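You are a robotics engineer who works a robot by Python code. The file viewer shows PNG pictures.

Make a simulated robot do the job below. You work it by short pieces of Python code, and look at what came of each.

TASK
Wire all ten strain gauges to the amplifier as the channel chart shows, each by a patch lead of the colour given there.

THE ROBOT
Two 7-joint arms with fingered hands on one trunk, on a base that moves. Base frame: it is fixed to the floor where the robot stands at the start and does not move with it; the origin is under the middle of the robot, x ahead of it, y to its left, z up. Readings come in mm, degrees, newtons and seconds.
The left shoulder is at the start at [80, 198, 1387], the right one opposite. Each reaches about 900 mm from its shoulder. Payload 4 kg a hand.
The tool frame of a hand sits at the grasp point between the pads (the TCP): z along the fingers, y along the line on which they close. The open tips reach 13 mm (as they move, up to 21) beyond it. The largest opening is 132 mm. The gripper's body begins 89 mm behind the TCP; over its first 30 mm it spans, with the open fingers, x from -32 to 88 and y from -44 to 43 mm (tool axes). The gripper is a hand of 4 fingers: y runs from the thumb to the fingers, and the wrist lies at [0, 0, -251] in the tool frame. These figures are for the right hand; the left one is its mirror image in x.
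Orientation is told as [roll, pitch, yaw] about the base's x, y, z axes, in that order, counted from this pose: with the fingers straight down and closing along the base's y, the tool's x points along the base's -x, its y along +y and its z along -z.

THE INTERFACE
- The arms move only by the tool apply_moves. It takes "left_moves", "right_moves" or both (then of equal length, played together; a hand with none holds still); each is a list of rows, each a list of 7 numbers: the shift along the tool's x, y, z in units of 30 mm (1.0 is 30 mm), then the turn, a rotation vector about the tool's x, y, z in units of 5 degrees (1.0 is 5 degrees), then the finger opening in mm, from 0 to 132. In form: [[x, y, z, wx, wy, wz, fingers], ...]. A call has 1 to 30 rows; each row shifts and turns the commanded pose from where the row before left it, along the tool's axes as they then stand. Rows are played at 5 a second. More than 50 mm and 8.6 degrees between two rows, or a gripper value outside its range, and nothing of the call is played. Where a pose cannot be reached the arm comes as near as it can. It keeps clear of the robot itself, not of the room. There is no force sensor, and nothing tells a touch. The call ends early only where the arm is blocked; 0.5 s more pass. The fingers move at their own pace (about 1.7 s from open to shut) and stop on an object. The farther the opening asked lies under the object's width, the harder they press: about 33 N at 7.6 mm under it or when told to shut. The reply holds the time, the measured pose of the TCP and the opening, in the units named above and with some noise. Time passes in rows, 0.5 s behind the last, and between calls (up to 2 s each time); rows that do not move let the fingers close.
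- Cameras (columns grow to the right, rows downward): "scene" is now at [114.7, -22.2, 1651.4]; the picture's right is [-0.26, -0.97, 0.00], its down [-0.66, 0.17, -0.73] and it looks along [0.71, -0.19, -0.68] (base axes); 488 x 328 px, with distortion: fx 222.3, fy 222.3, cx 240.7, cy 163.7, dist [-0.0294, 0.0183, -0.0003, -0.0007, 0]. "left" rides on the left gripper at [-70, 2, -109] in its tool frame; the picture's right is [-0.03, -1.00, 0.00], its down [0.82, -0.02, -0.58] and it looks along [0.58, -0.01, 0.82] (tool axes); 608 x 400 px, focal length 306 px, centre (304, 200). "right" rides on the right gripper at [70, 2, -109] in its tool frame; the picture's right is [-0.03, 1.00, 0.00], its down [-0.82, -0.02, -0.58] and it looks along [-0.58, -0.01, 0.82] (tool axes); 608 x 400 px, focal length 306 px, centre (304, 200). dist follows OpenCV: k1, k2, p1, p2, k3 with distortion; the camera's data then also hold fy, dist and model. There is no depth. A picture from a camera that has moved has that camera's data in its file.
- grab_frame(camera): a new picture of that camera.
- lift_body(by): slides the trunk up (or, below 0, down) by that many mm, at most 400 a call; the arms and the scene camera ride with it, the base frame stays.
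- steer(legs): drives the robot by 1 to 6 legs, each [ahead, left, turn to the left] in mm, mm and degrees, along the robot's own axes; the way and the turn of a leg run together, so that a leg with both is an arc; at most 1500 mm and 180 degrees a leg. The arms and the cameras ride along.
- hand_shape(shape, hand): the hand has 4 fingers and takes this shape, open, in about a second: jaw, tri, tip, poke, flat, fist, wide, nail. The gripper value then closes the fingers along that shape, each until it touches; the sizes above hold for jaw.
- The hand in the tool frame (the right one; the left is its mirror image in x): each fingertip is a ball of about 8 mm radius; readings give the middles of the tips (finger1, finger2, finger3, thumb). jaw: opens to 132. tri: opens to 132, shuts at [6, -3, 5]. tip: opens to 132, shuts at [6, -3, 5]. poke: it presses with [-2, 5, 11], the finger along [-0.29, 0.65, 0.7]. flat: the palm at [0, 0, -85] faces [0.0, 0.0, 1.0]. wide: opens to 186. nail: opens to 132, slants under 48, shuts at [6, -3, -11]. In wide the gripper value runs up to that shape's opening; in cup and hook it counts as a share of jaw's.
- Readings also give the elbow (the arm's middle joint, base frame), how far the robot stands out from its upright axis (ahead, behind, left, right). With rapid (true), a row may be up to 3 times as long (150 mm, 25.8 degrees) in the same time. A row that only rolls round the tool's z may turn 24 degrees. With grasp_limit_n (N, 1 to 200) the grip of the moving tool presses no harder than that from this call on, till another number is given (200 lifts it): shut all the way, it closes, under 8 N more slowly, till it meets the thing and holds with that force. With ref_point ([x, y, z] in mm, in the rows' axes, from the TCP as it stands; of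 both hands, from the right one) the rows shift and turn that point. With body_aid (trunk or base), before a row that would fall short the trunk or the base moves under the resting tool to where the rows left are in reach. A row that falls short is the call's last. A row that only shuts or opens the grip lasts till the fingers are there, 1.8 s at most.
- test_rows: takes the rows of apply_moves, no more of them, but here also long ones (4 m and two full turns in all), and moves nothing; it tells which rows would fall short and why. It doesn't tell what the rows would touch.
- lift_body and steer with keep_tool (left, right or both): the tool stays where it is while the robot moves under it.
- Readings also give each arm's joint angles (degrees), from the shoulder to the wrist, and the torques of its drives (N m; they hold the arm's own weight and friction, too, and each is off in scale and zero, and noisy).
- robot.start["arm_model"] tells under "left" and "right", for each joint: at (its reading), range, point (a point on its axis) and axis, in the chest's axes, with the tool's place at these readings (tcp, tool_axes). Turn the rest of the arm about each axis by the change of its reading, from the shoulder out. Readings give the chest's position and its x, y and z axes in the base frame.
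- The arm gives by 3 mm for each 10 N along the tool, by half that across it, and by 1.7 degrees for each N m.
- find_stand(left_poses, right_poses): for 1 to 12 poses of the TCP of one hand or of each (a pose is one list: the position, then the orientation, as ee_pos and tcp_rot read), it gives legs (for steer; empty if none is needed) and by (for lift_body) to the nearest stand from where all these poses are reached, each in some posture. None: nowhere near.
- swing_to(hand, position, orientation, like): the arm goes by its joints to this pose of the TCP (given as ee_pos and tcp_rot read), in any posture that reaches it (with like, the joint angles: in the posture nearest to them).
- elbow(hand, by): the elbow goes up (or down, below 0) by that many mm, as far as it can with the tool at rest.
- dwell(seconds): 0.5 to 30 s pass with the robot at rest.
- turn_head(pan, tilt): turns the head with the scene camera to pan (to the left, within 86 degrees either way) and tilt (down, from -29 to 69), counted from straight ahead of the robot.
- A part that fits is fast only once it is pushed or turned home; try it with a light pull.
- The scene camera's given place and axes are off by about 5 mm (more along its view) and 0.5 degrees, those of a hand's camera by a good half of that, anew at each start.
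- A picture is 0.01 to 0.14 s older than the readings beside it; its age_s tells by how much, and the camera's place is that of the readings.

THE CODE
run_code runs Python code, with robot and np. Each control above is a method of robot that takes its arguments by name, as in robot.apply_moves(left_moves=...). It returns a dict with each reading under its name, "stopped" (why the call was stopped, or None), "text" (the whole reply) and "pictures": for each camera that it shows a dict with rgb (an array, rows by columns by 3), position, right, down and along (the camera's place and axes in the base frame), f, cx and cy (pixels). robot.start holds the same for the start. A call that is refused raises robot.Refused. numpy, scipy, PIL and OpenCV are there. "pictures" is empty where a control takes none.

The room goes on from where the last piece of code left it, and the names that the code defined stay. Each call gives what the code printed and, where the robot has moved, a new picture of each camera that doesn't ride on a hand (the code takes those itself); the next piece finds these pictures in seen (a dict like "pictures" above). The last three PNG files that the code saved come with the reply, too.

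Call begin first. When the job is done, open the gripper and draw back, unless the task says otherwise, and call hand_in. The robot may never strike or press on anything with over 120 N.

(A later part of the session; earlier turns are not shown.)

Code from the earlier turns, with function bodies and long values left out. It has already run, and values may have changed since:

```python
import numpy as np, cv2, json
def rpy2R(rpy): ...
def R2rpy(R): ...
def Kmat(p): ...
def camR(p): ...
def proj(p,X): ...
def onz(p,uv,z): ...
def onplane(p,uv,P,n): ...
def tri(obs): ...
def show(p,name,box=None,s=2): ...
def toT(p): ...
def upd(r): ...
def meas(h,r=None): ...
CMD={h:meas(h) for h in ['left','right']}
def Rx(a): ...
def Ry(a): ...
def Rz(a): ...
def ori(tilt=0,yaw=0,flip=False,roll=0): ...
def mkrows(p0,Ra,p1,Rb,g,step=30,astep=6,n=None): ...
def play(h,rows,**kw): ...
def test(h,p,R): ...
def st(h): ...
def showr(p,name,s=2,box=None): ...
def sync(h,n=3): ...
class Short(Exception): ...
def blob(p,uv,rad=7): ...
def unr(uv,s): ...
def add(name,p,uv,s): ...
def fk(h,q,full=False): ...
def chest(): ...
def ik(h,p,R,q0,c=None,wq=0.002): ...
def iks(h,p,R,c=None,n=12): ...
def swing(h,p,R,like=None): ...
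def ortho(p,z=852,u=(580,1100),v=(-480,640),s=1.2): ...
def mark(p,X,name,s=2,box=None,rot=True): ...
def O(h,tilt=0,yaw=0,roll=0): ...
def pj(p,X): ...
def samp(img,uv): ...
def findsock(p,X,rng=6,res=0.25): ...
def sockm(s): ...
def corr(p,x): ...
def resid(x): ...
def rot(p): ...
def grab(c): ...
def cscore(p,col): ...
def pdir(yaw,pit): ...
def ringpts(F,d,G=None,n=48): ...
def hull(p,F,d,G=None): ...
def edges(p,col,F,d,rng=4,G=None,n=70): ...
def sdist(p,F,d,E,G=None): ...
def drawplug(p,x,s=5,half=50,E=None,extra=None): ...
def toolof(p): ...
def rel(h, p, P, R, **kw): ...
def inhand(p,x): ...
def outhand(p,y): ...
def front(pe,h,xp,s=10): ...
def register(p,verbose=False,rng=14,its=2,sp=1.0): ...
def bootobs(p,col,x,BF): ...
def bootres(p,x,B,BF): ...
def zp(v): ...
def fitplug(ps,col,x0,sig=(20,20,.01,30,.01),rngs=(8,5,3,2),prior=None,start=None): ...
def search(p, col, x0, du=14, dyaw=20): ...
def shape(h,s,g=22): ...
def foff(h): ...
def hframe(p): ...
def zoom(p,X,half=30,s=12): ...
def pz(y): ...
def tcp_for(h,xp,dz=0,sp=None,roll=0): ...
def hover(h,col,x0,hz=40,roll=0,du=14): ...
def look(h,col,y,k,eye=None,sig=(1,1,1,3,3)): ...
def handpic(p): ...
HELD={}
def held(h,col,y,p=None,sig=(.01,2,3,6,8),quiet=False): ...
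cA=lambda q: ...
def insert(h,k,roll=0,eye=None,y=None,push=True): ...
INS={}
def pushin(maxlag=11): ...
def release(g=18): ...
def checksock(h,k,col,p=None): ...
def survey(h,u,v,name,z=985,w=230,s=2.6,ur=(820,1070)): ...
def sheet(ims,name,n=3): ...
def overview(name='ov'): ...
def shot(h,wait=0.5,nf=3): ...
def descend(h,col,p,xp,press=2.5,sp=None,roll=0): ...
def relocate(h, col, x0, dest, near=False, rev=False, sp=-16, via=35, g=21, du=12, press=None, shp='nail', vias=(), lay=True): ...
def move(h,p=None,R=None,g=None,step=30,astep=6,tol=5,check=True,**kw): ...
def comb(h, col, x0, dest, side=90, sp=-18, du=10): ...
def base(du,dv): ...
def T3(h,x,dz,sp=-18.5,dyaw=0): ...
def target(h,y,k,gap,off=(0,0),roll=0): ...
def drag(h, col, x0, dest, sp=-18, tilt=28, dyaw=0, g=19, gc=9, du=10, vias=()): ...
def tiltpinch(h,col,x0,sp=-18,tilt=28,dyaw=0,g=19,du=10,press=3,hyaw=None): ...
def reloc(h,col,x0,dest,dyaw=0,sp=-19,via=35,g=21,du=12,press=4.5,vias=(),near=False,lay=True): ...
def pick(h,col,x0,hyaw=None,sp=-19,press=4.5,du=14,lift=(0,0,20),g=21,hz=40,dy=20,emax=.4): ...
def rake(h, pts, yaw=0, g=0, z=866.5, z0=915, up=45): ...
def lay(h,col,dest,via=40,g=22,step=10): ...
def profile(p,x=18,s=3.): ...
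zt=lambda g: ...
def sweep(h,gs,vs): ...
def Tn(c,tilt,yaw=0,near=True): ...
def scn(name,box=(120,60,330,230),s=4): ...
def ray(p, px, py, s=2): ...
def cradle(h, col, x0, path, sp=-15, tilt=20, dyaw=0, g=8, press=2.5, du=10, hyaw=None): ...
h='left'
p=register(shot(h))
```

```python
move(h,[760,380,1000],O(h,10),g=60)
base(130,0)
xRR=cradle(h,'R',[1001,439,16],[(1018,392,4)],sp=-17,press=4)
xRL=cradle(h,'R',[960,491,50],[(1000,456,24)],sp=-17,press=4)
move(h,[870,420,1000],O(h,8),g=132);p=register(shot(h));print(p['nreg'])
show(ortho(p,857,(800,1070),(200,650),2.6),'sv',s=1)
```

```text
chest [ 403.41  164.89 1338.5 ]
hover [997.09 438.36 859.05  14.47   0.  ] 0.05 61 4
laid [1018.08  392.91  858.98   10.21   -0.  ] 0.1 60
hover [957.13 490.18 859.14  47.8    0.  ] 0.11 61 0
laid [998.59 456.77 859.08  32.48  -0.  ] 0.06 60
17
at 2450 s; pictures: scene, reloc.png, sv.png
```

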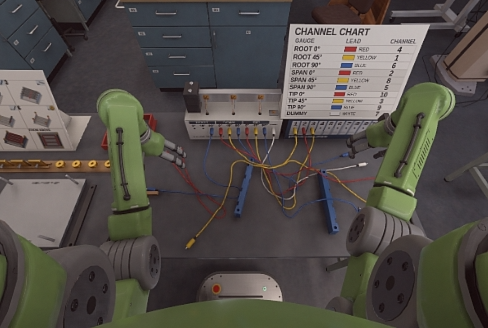

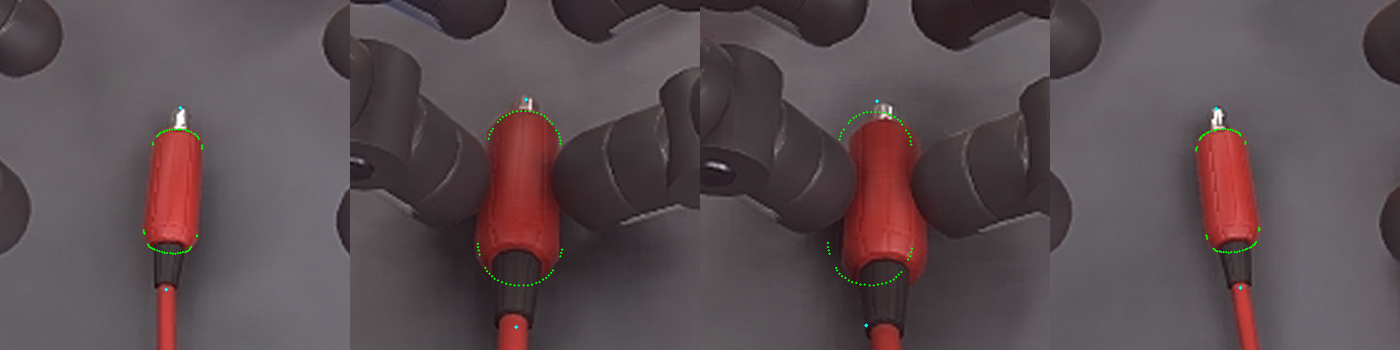

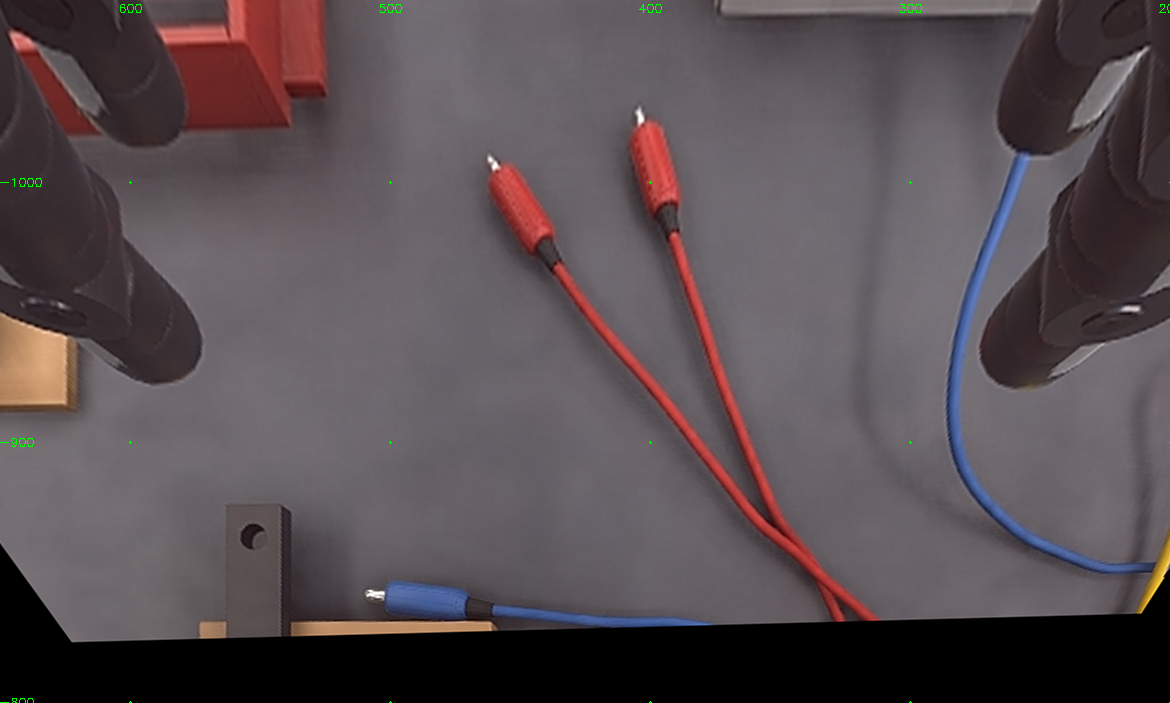

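```python
base(-60,0)
rake(h,[(800,425),(862,428)],z=864.5,z0=930)
move(h,[840,440,990],O(h,8),g=132);p=register(shot(h));print(p['nreg'])
show(ortho(p,857,(780,1050),(200,650),2.6),'sv',s=1)
```

```text
chest [ 344.7   165.66 1338.1 ]
11
at 2469 s; pictures: scene, rake.png, sv.png
```

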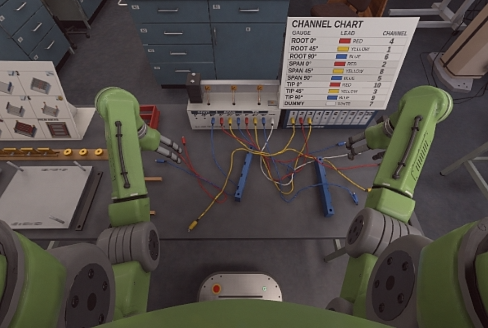

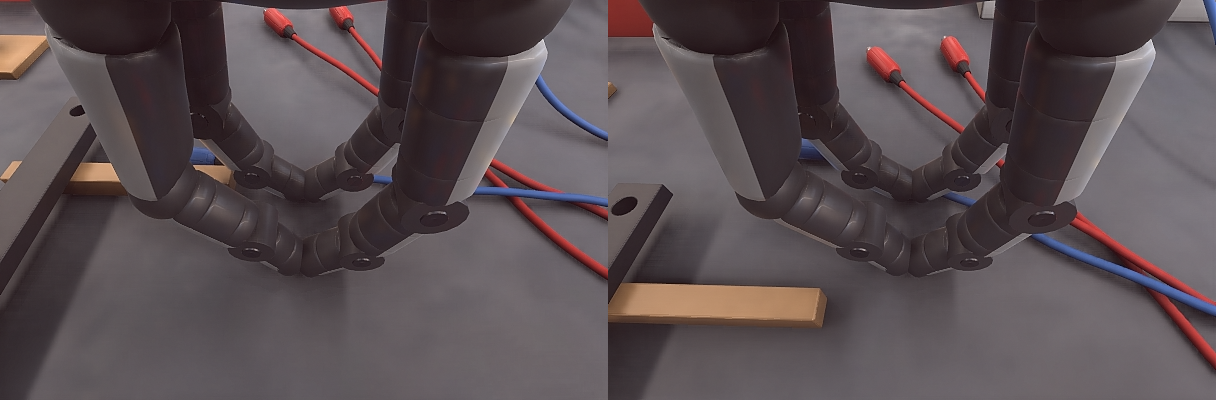

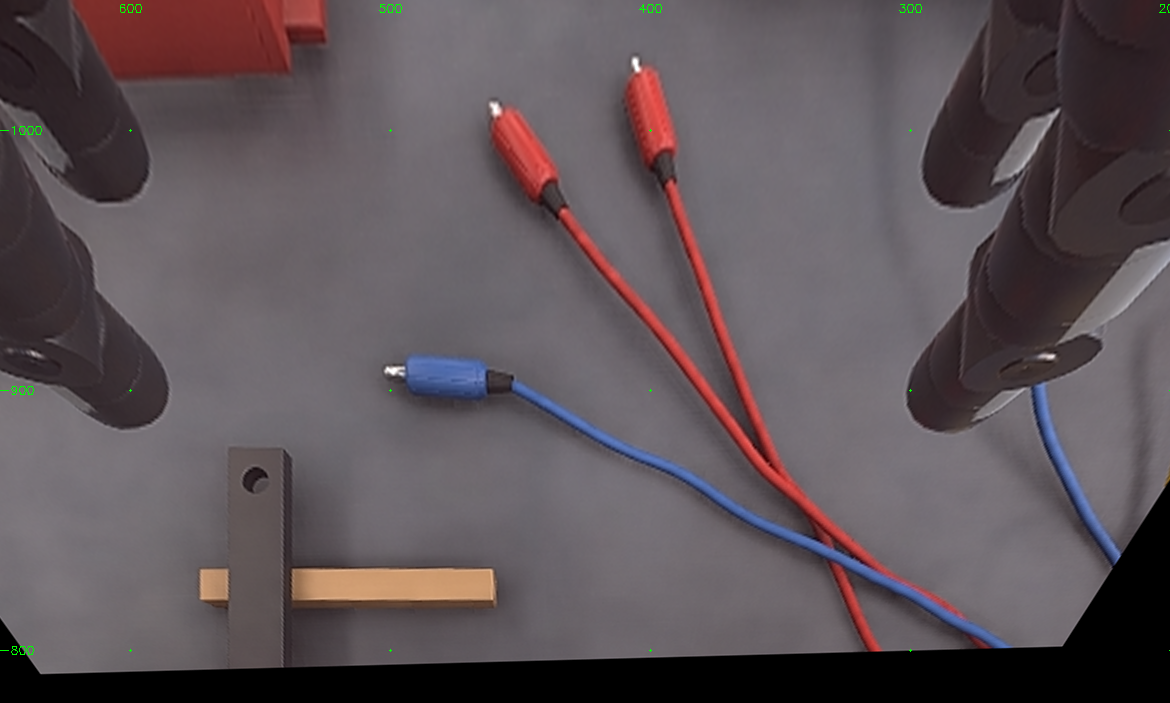

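```python
y=pick(h,'B',[904,492,85],hyaw=76,hz=50,g=21)
move(h,[895,420,950],O(h,0,60),step=10,astep=4)
move(h,[880,260,985],O(h,0,10),step=10,astep=4);overview('ov1')
upd(robot.steer(legs=[[-50,-110,0]],keep_tool='left'));sync('left',1);sync('right',1);print(chest()[0]);st(h)
move(h,[840,110,985],O(h,0,-40),step=10,astep=4);p,xp,y,e,n=held(h,'B',y);overview('ov2');showr(p,'a',1.5)
```

```text
hover [904.74 492.13 859.14  84.95  -0.  ] 0.18 60 0
down 0.1 59 0 [19.93  3.8  -0.26  9.06  0.36]
held [20.18  0.01  2.24  0.52  2.4 ] 0.16 42
free fit [21.03  0.03  1.59  0.5   3.28]
held [21.17  0.03  1.49  0.5   3.43] 0.2 43
seat 0.2
[ 294.62   56.72 1337.2 ]
left p [880.24 261.75 984.8 ] err [-0.1  -0.03  0.  ] aerr [-0.  0.  0.] w 0.5 q [1.1, 11.3, 69.6, 26.3, 51.7, -136.6, -29.1]
held [21.17 -0.24  0.96 -0.06  2.32] 0.13 40
at 2503 s; pictures: scene, ov1.png, ov2.png, a.png
```

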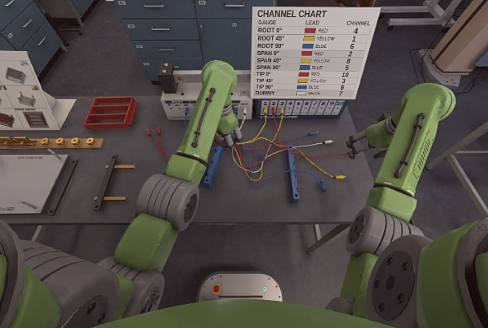

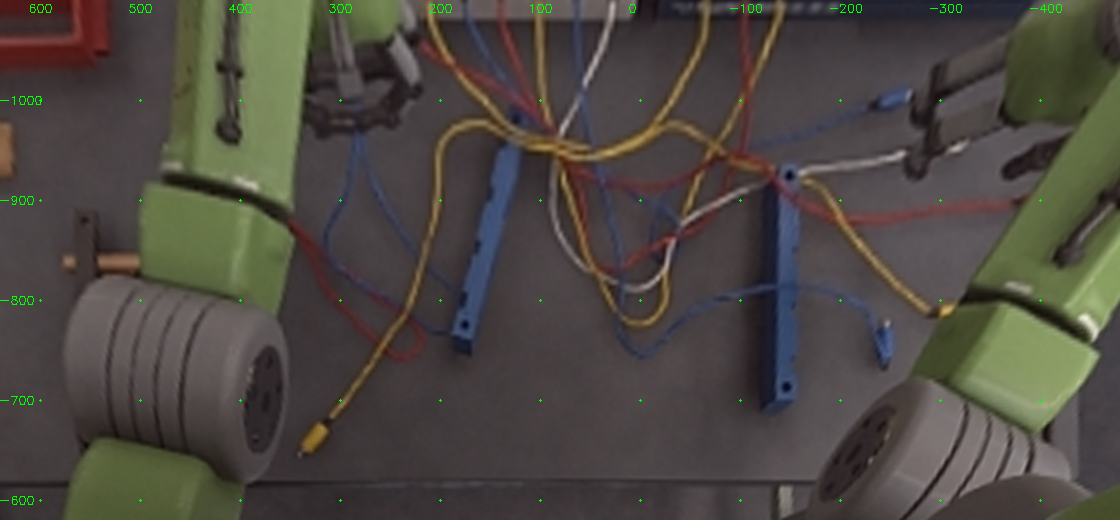

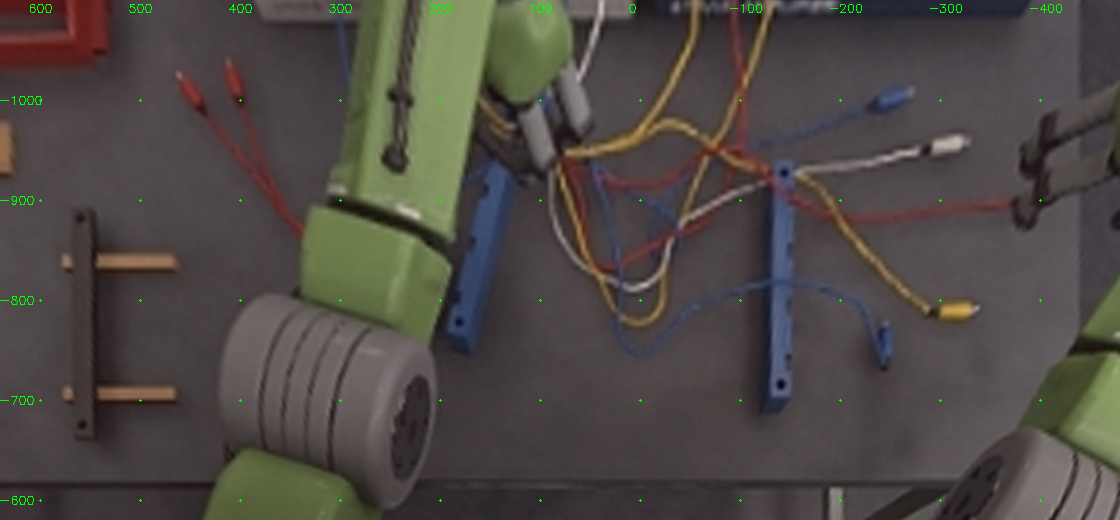

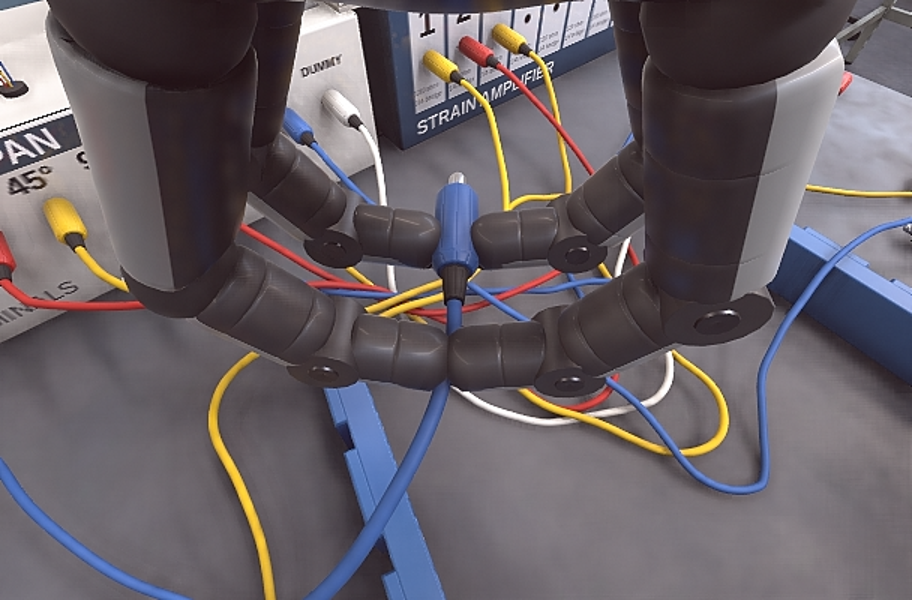

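```python
move(h,[790,10,975],O(h,0,-65),step=8,astep=3);st(h)
move('right',[720,-260,1020],O('right',25,65),g=132);showr(shot('right'),'a',2);overview()
```

```text
left p [790.26   9.25 976.  ] err [ 0.17 -0.49  0.65] aerr [ 0.12  0.05 -0.14] w 0.5 q [-30.3, 4.3, 69.5, 36.3, 55.4, -142.2, -69.3]
at 2511 s; pictures: scene, a.png, ov.png
```

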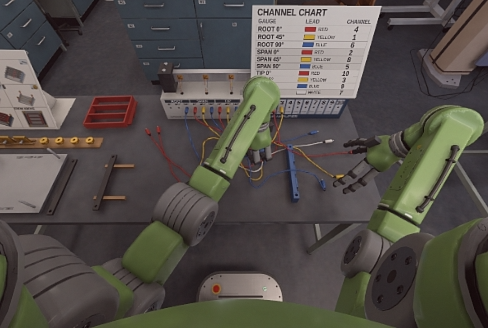

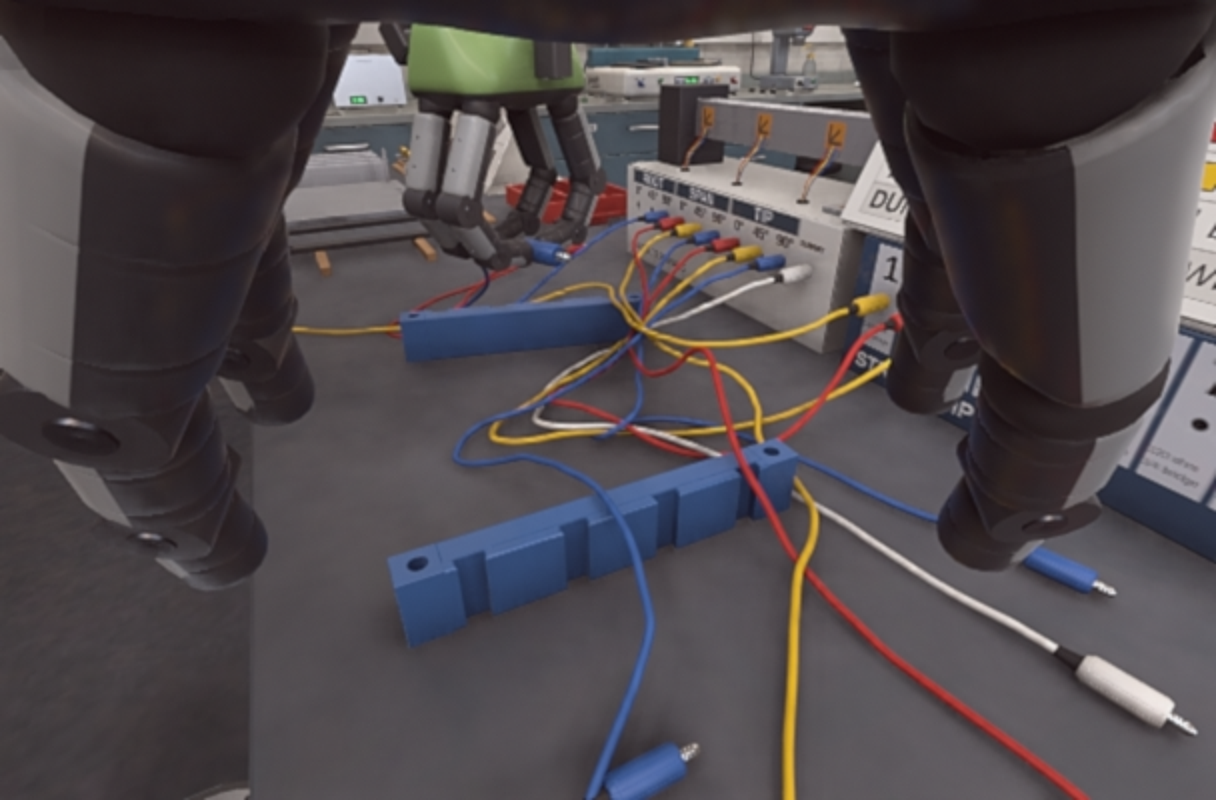

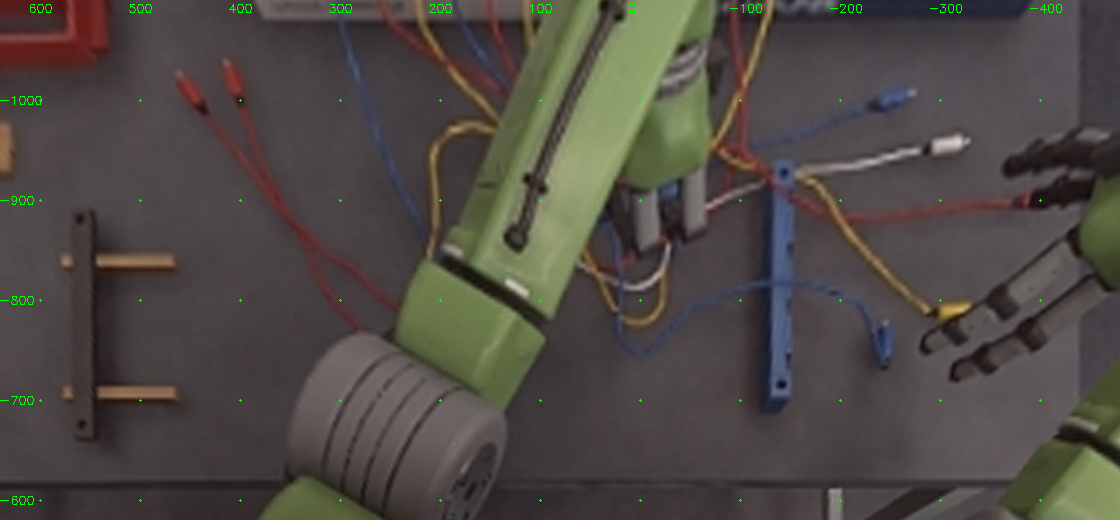

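```python
move('right',[720,-330,1030],O('right',20,10),g=60)
upd(robot.steer(legs=[[-40,-30,0]],keep_tool='left'));sync('left',1);sync('right',1);print(chest()[0])
move(h,[720,-30,945],O(h,0,-75),step=8,astep=3)
xBN=lay(h,'B',[692,-72,-80],via=45,step=8);st(h)
move(h,[700,0,970],O(h,0,-40),step=20)
move(h,[690,210,1000],O(h,10),g=132);p=register(shot(h));showr(p,'a',2)
move(h,[720,400,1020],O(h,14),g=60);overview()
```

```text
[ 254.16   24.87 1326.8 ]
laid [677.28 -83.72 858.23 -75.     0.  ] 9.0 0
left p [685.78 -36.27 893.9 ] err [ 0.15 -0.53 -0.96] aerr [ 0.04  0.14 -0.01] w 22.3 q [-36.2, -10.9, 71.3, 41.2, 45.3, -127.3, -88.3]
STOPPED: stopped in row 3 (left hand): the arm was blocked (arm near the robot's body); the commanded pose is now the measured one
t: 2531.6
left_ee_pos: [737.0, 44.0, 1004.4]
left_tcp_rot: [0.3, 10.7, 163.9]
left_gripper_width: 93.4
left_shape: nail
left_fingertips: [[-18.2, 49.0, 5.6], [18.6, 49.6, 6.5], [18.0, -50.6, 5.8], [-19.6, -55.0, 5.8]]
left_joint angles: [4.7, -44.7, 95.8, 69.2, 56.2, -141.3, -39.1]
left_joint torques: [-0.93, 6.04, 13.01, 5.54, 0.14, 0.2, -0.15]
left_elbow: [416.0, 116.2, 1128.0]
right_ee_pos: [554.7, -534.4, 1030.6]
right_tcp_rot: [-0.1, -20.0, -6.0]
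right_gripper_width: 59.5
right_shape: jaw
right_fingertips: [[18.4, 38.8, 5.4], [-17.5, 38.0, 5.0], [-18.0, -38.4, 5.0], [18.3, -38.6, 5.0]]
ri
Traceback (most recent call last):
  File "code194", line 8, in <module>
    move(h,[720,400,1020],O(h,14),g=60);overview()
    ~~~~^^^^^^^^^^^^^^^^^^^^^^^^^^^^^^^
  File "code84", line 11, in move
    if not play(h,rows,**kw): raise Short('stopped')
                              ^^^^^^^^^^^^^^^^^^^^^^
Short: stopped
at 2532 s; pictures: scene, a.png
```

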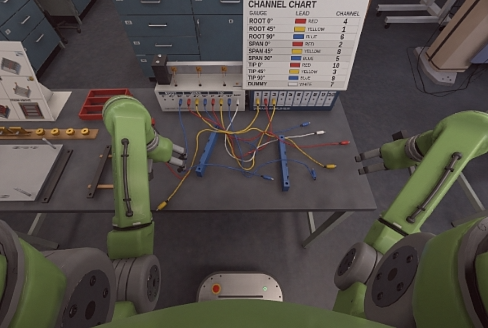

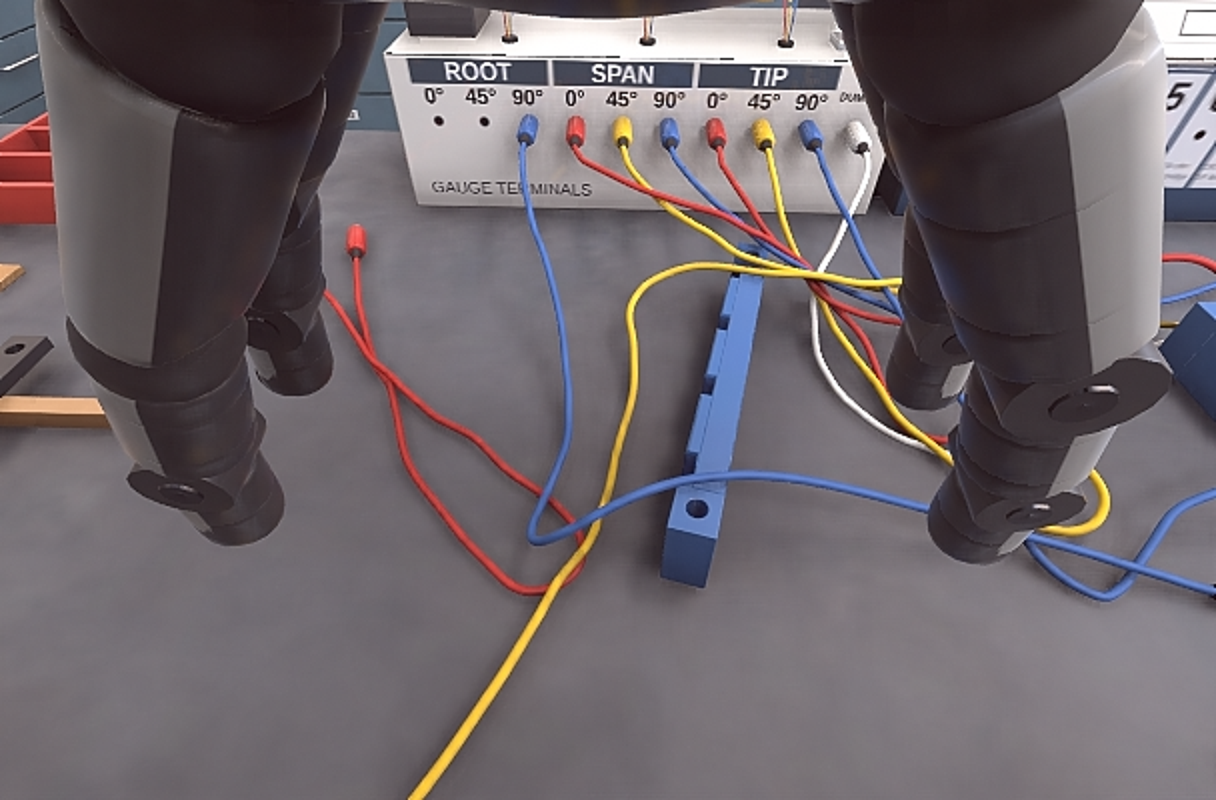

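```python
sync('left',1)
upd(robot.steer(legs=[[-50,30,0]],keep_tool='left'));sync('left',1);sync('right',1);print(chest()[0]);st(h)
upd(robot.elbow(hand='left',by=25));sync('left',1);st(h);print(chest()[0])
print([j['range'] for j in robot.start['arm_model']['left']['joints']] if 'joints' in robot.start['arm_model']['left'] else robot.start['arm_model']['left'].keys())
move(h,[690,300,960],O(h,0,60),g=22);st(h)
for ya in (144,138,132):
    P,R=tcp_for(h,np.array([640,332,858.9,ya,0.]),0,-19)
    print(ya,robot.test_rows(left_moves=mkrows(*CMD[h],P,R,22,n=20))['text'][:220])
```

```text
[ 203.42   57.91 1324.3 ]
left p [ 696.38  246.11 1004.  ] err [-0.03  0.1   0.  ] aerr [-0.  -0.1  0. ] w 58.5 q [-0.8, -30.1, 92.7, 56.3, 53.2, -138.7, -36.1]
left p [ 696.38  246.11 1004.1 ] err [0. 0. 0.] aerr [0. 0. 0.] w 58.5 q [-0.8, -30.1, 92.7, 56.3, 53.2, -138.7, -36.1]
[ 203.32   57.88 1324.3 ]
dict_keys(['at', 'range', 'point', 'axis', 'slides', 'tcp', 'tool_axes'])
left p [689.66 300.48 959.1 ] err [-0.22  0.31 -0.58] aerr [ 0.07  0.11 -0.08] w 21.4 q [6.5, -22.4, 96.2, 32.9, 51.0, -136.1, 14.7]
144 every row is in reach
left fingertips at the last pose, as now bent (base frame): [[755.0, 109.0, 860.0], [734.0, 138.0, 860.0], [704.0, 115.0, 860.0], [726.0, 86.0, 860.0]]
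138 every row is in reach
left fingertips at the last pose, as now bent (base frame): [[751.0, 104.0, 860.0], [733.0, 135.0, 860.0], [701.0, 115.0, 860.0], [720.0, 84.0, 860.0]]
132 every row is in reach
left fingertips at the last pose, as now bent (base frame): [[747.0, 100.0, 860.0], [732.0, 133.0, 860.0], [698.0, 116.0, 860.0], [714.0, 83.0, 860.0]]
at 2539 s; pictures: scene
```

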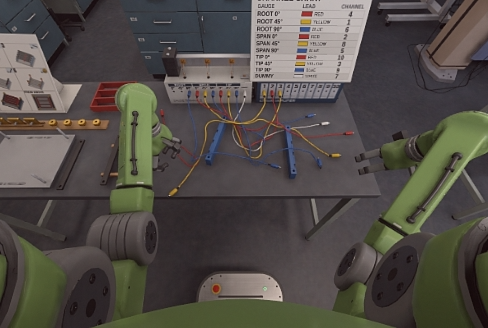

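```python
y=pick(h,'Y',[640,332,144],hyaw=139,hz=50,g=21)
move(h,[720,370,920],O(h,0,95),step=10,astep=4)
move(h,[790,380,935],O(h,0,55),step=10,astep=4);overview('ov1')
upd(robot.steer(legs=[[200,70,0]],keep_tool='left') if False else robot.steer(legs=[[110,40,0]],keep_tool='left'));sync('left',1);sync('right',1);print(chest()[0]);st(h)
move(h,[880,360,955],O(h,0,25),step=10,astep=4)
p,xp,y,e,n=held(h,'Y',y);HELD[h]=('Y',y);overview('ov2')
```

```text
hover [652.13 342.56 858.88 159.     0.  ] 9.0 0 0
Traceback (most recent call last):
  File "code196", line 2, in <module>
    y=pick(h,'Y',[640,332,144],hyaw=139,hz=50,g=21)
  File "code106", line 13, in pick
    if e>emax or n<33: raise Short('bad fit at hover')
                       ^^^^^^^^^^^^^^^^^^^^^^^^^^^^^^^
Short: bad fit at hover
at 2544 s; pictures: scene, pick.png
```

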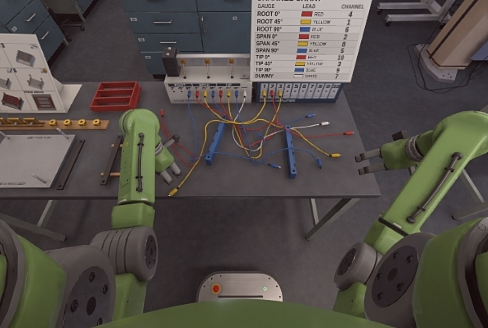

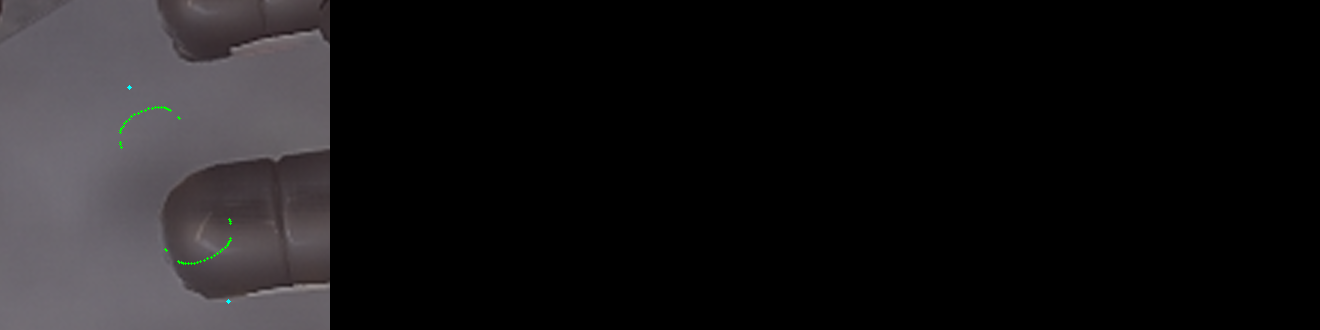

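```python
move(h,CMD[h][0]+[0,0,50],g=100);p=shot(h);p=register(p)
show(ortho(p,858,(560,760),(180,440),3.4),'sv',s=1);showr(p,'a',1.5)
```

```text
at 2545 s; pictures: scene, sv.png, a.png
```

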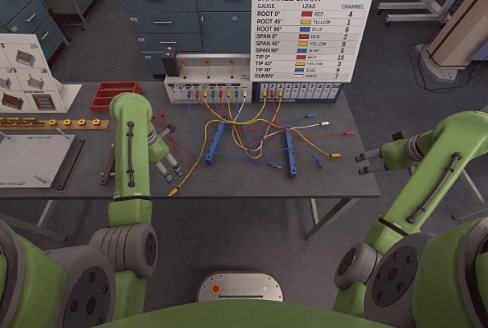

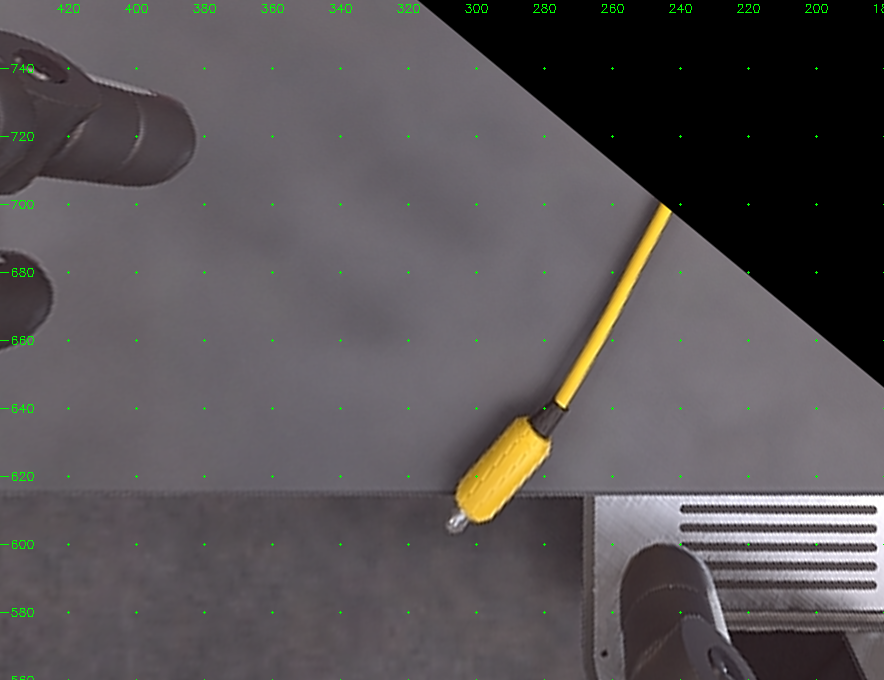

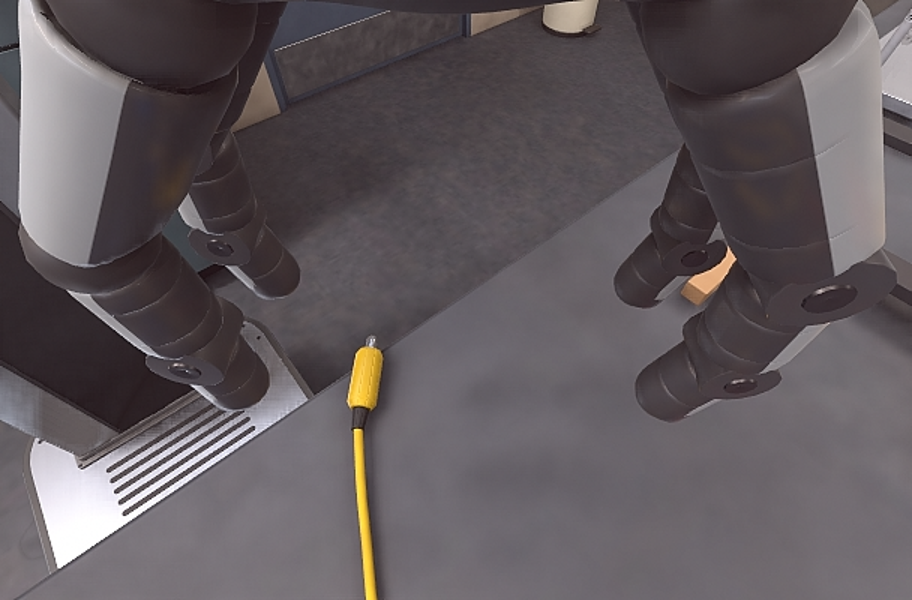

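```python
xY=cradle(h,'Y',[610,302,140],[(650,340,130),(705,392,112)],sp=-21,press=4,tilt=15)
```

```text
hover [611.23 302.02 858.83 138.4    0.  ] 0.09 61 0
laid [708.1  391.44 858.98  92.64  -0.  ] 0.15 61
at 2567 s; pictures: scene, reloc.png
```

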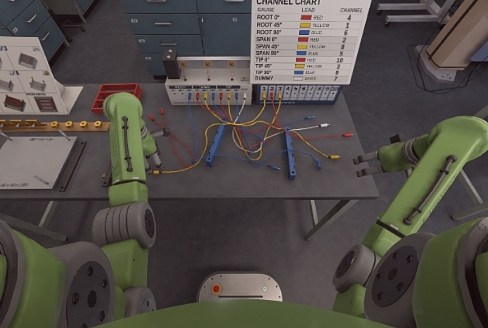

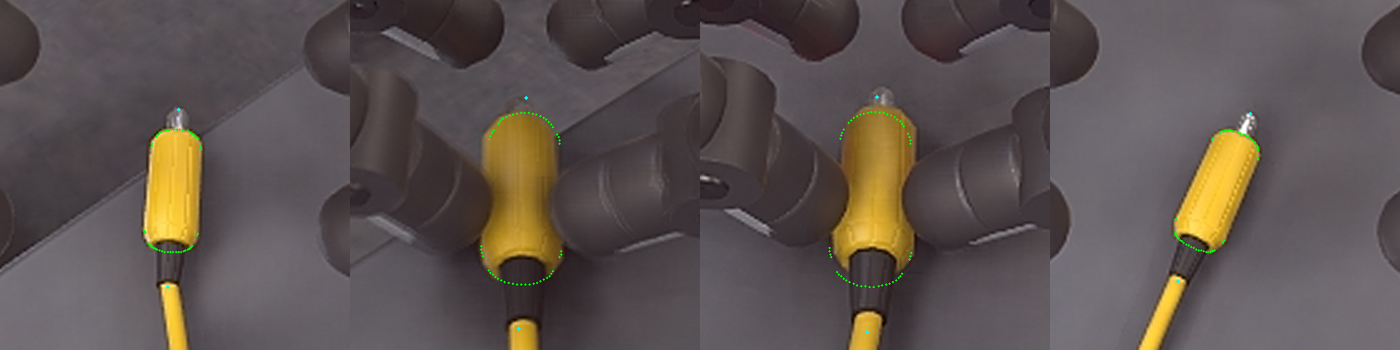

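```python
y=pick(h,'Y',[708,391,93],hz=50,g=21)
move(h,[790,375,935],O(h,0,55),step=10,astep=4);overview('ov1')
upd(robot.steer(legs=[[120,50,0]],keep_tool='left'));sync('left',1);sync('right',1);print(chest()[0]);st(h)
move(h,[880,355,955],O(h,0,25),step=10,astep=4)
p,xp,y,e,n=held(h,'Y',y);HELD[h]=('Y',y);overview('ov2')
```

```text
hover [706.71 392.12 858.98  92.59   0.  ] 0.06 60 0
down 0.08 59 0 [18.96  0.62  0.44 -0.12 -0.13]
held [18.96 -0.14  1.06 -1.02 -1.45] 0.19 43
free fit [18.38 -0.15  1.53 -1.02 -1.86]
held [19.09 -0.14  0.95 -1.   -1.34] 0.21 43
seat 1.4
[ 324.36  106.61 1336.9 ]
left p [789.48 375.88 933.5 ] err [-1.16  1.12 -1.6 ] aerr [ 0. -0.  0.] w 0.8 q [10.6, -24.0, 81.5, 50.8, 53.6, -139.3, 8.1]
held [19.09 -0.29  0.33 -1.63 -0.95] 0.18 43
at 2599 s; pictures: scene, pick.png, ov1.png, ov2.png
```

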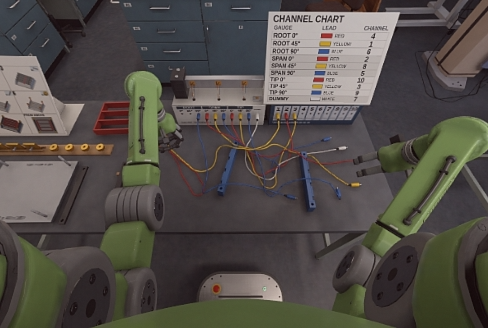

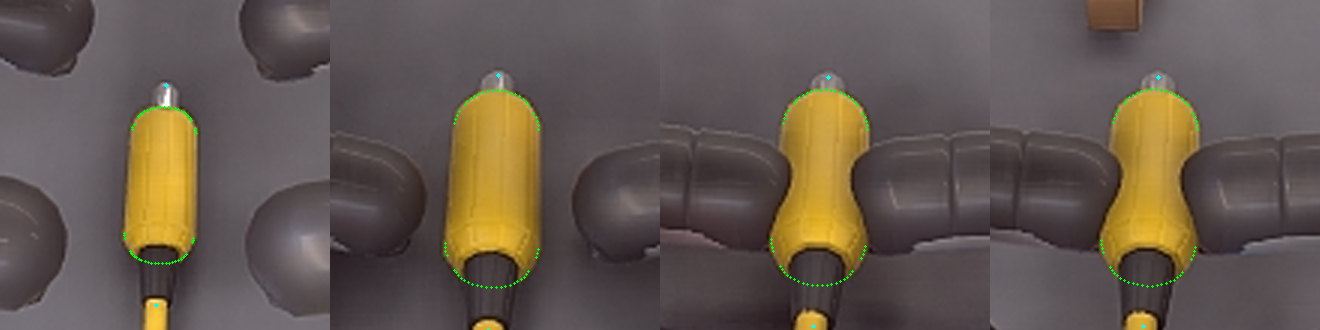

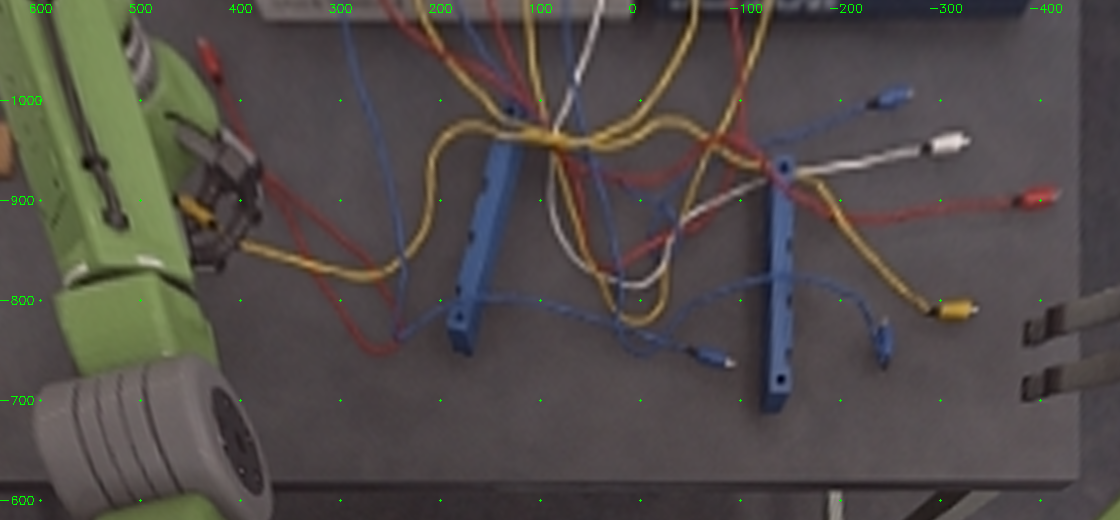

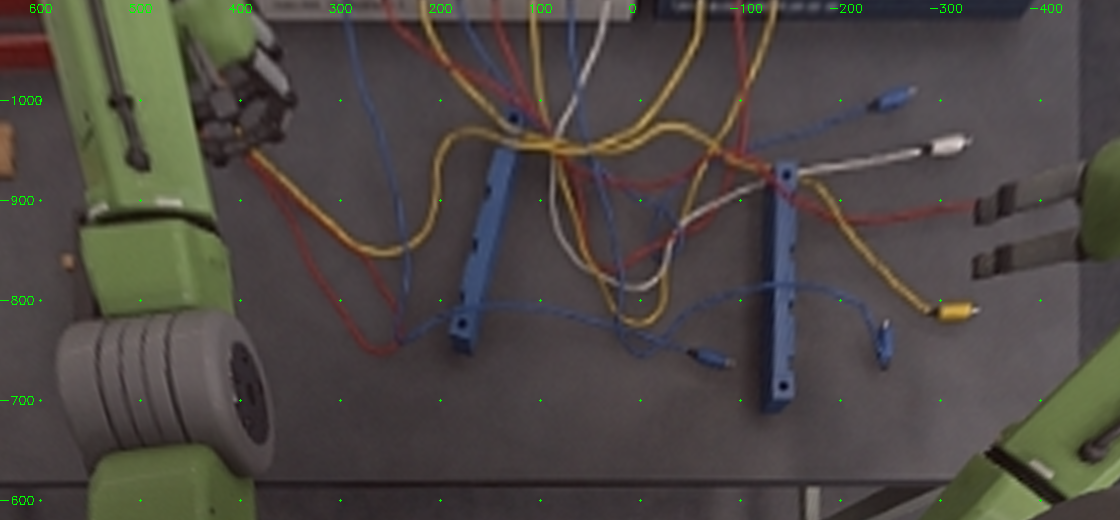

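```python
print(chest(), CMD['left'][0], HELD)
```

```text
(array([ 324.9 ,  105.83, 1337.5 ]), array([[ 1.,  0.,  0.],
       [-0.,  1., -0.],
       [-0.,  0.,  1.]])) [879.96 355.26 955.  ] {'left': ('Y', array([19.09, -0.29,  0.33, -1.63, -0.95]))}
at 2599 s; pictures: none, as the robot has not moved
```

```python
h='left'
upd(robot.steer(legs=[[95,0,0]],keep_tool='left'));sync('left',1);sync('right',1);print(chest(),CMD['left'][0],CMD['right'][0])
p,xp,y,e,n=held(h,'Y',HELD[h][1]);showr(p,'a',2)
overview('ov')
```

```text
(array([ 418.29,  107.88, 1337.3 ]), array([[ 1.,  0.,  0.],
       [-0.,  1., -0.],
       [-0.,  0.,  1.]])) [877.77 355.53 955.7 ] [ 844.77 -279.14 1029.6 ]
held [19.09 -0.33  0.11 -1.74 -1.05] 0.2 43
at 2609 s; pictures: scene, a.png, ov.png
```

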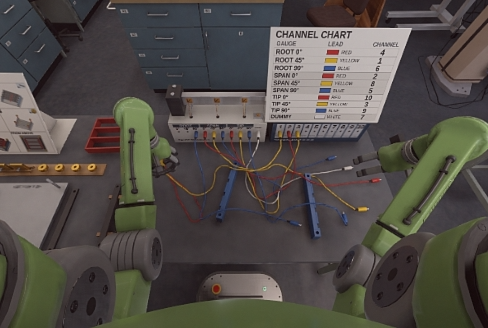

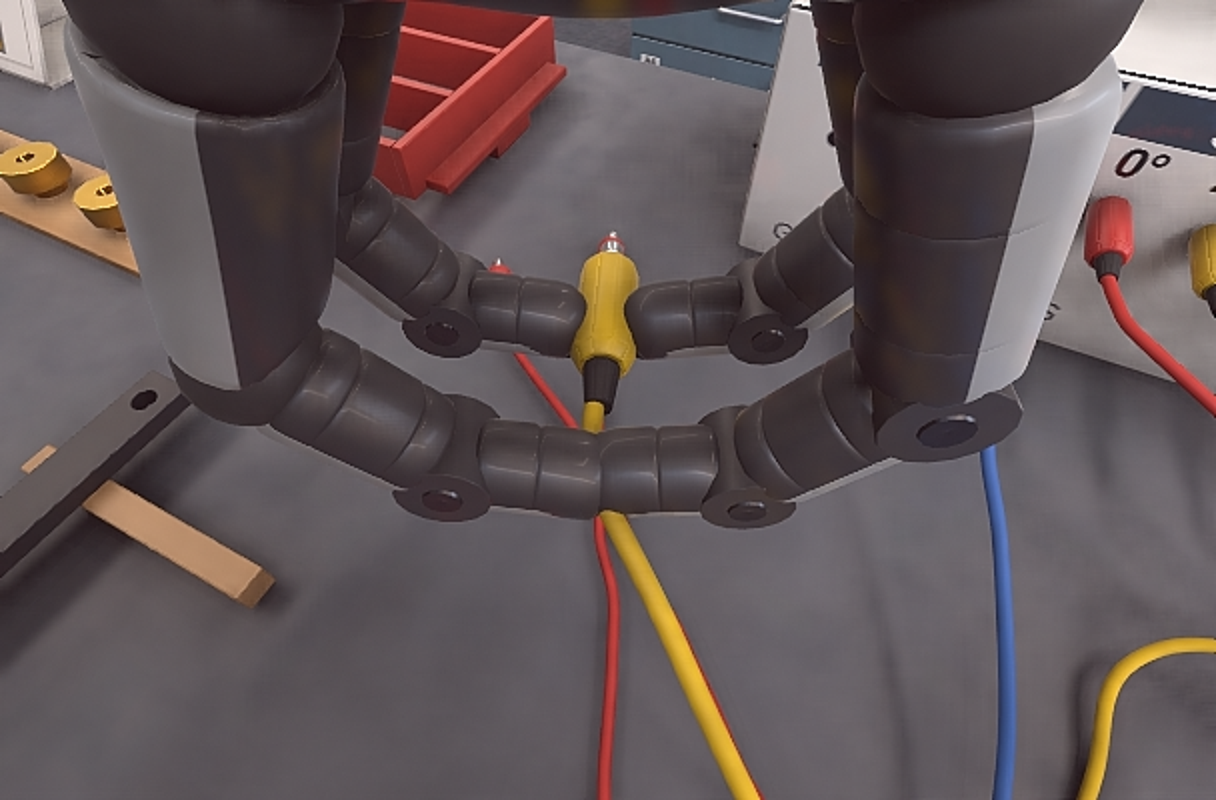

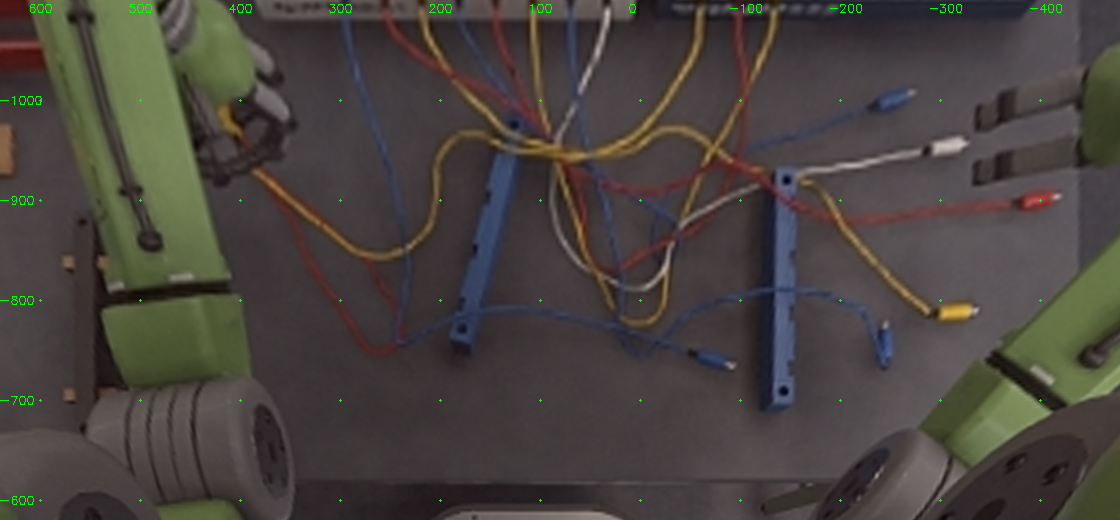

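```python
move(h,[940,345,965],O(h,20,12),step=15,astep=4) if False else None
import inspect
print(CMD[h][1].round(2), O(h).round(2))
print(target(h,HELD[h][1],'g2',20,roll=-18)[0])
```

```text
[[ 0.91  0.42 -0.  ]
 [ 0.42 -0.91  0.  ]
 [-0.   -0.   -1.  ]] [[ 1.  0.  0.]
 [ 0. -1.  0.]
 [ 0.  0. -1.]]
[1000.8   304.45  910.38]
at 2609 s; pictures: none, as the robot has not moved
```

```python
move(h,[940,345,968],O(h,0,12),step=15,astep=4)
move(h,[985,320,970],O(h,0,0),step=15,astep=4)
p,xp,y,e,n=held(h,'Y',HELD[h][1]);HELD[h]=('Y',y)
insert(h,'g2',roll=-18,push=False)
showr(INS['p'],'a',2);sheet(INS['ims'],'ins',1)
```

```text
held [19.09 -0.39 -0.01 -2.   -1.09] 0.21 43
held [19.09 -0.39 -0.19 -1.9  -1.21] 0.27 42
 tip [-6.8  -0.09 -0.04] [-0.2 -0.4] 36
 tip [-3.39 -0.33 -0.24] [-0.2 -0.5] 33
 tip [-1.32 -0.47 -0.04] [-0.2 -0.5] 31
at 2633 s; pictures: scene, a.png, ins.png
```

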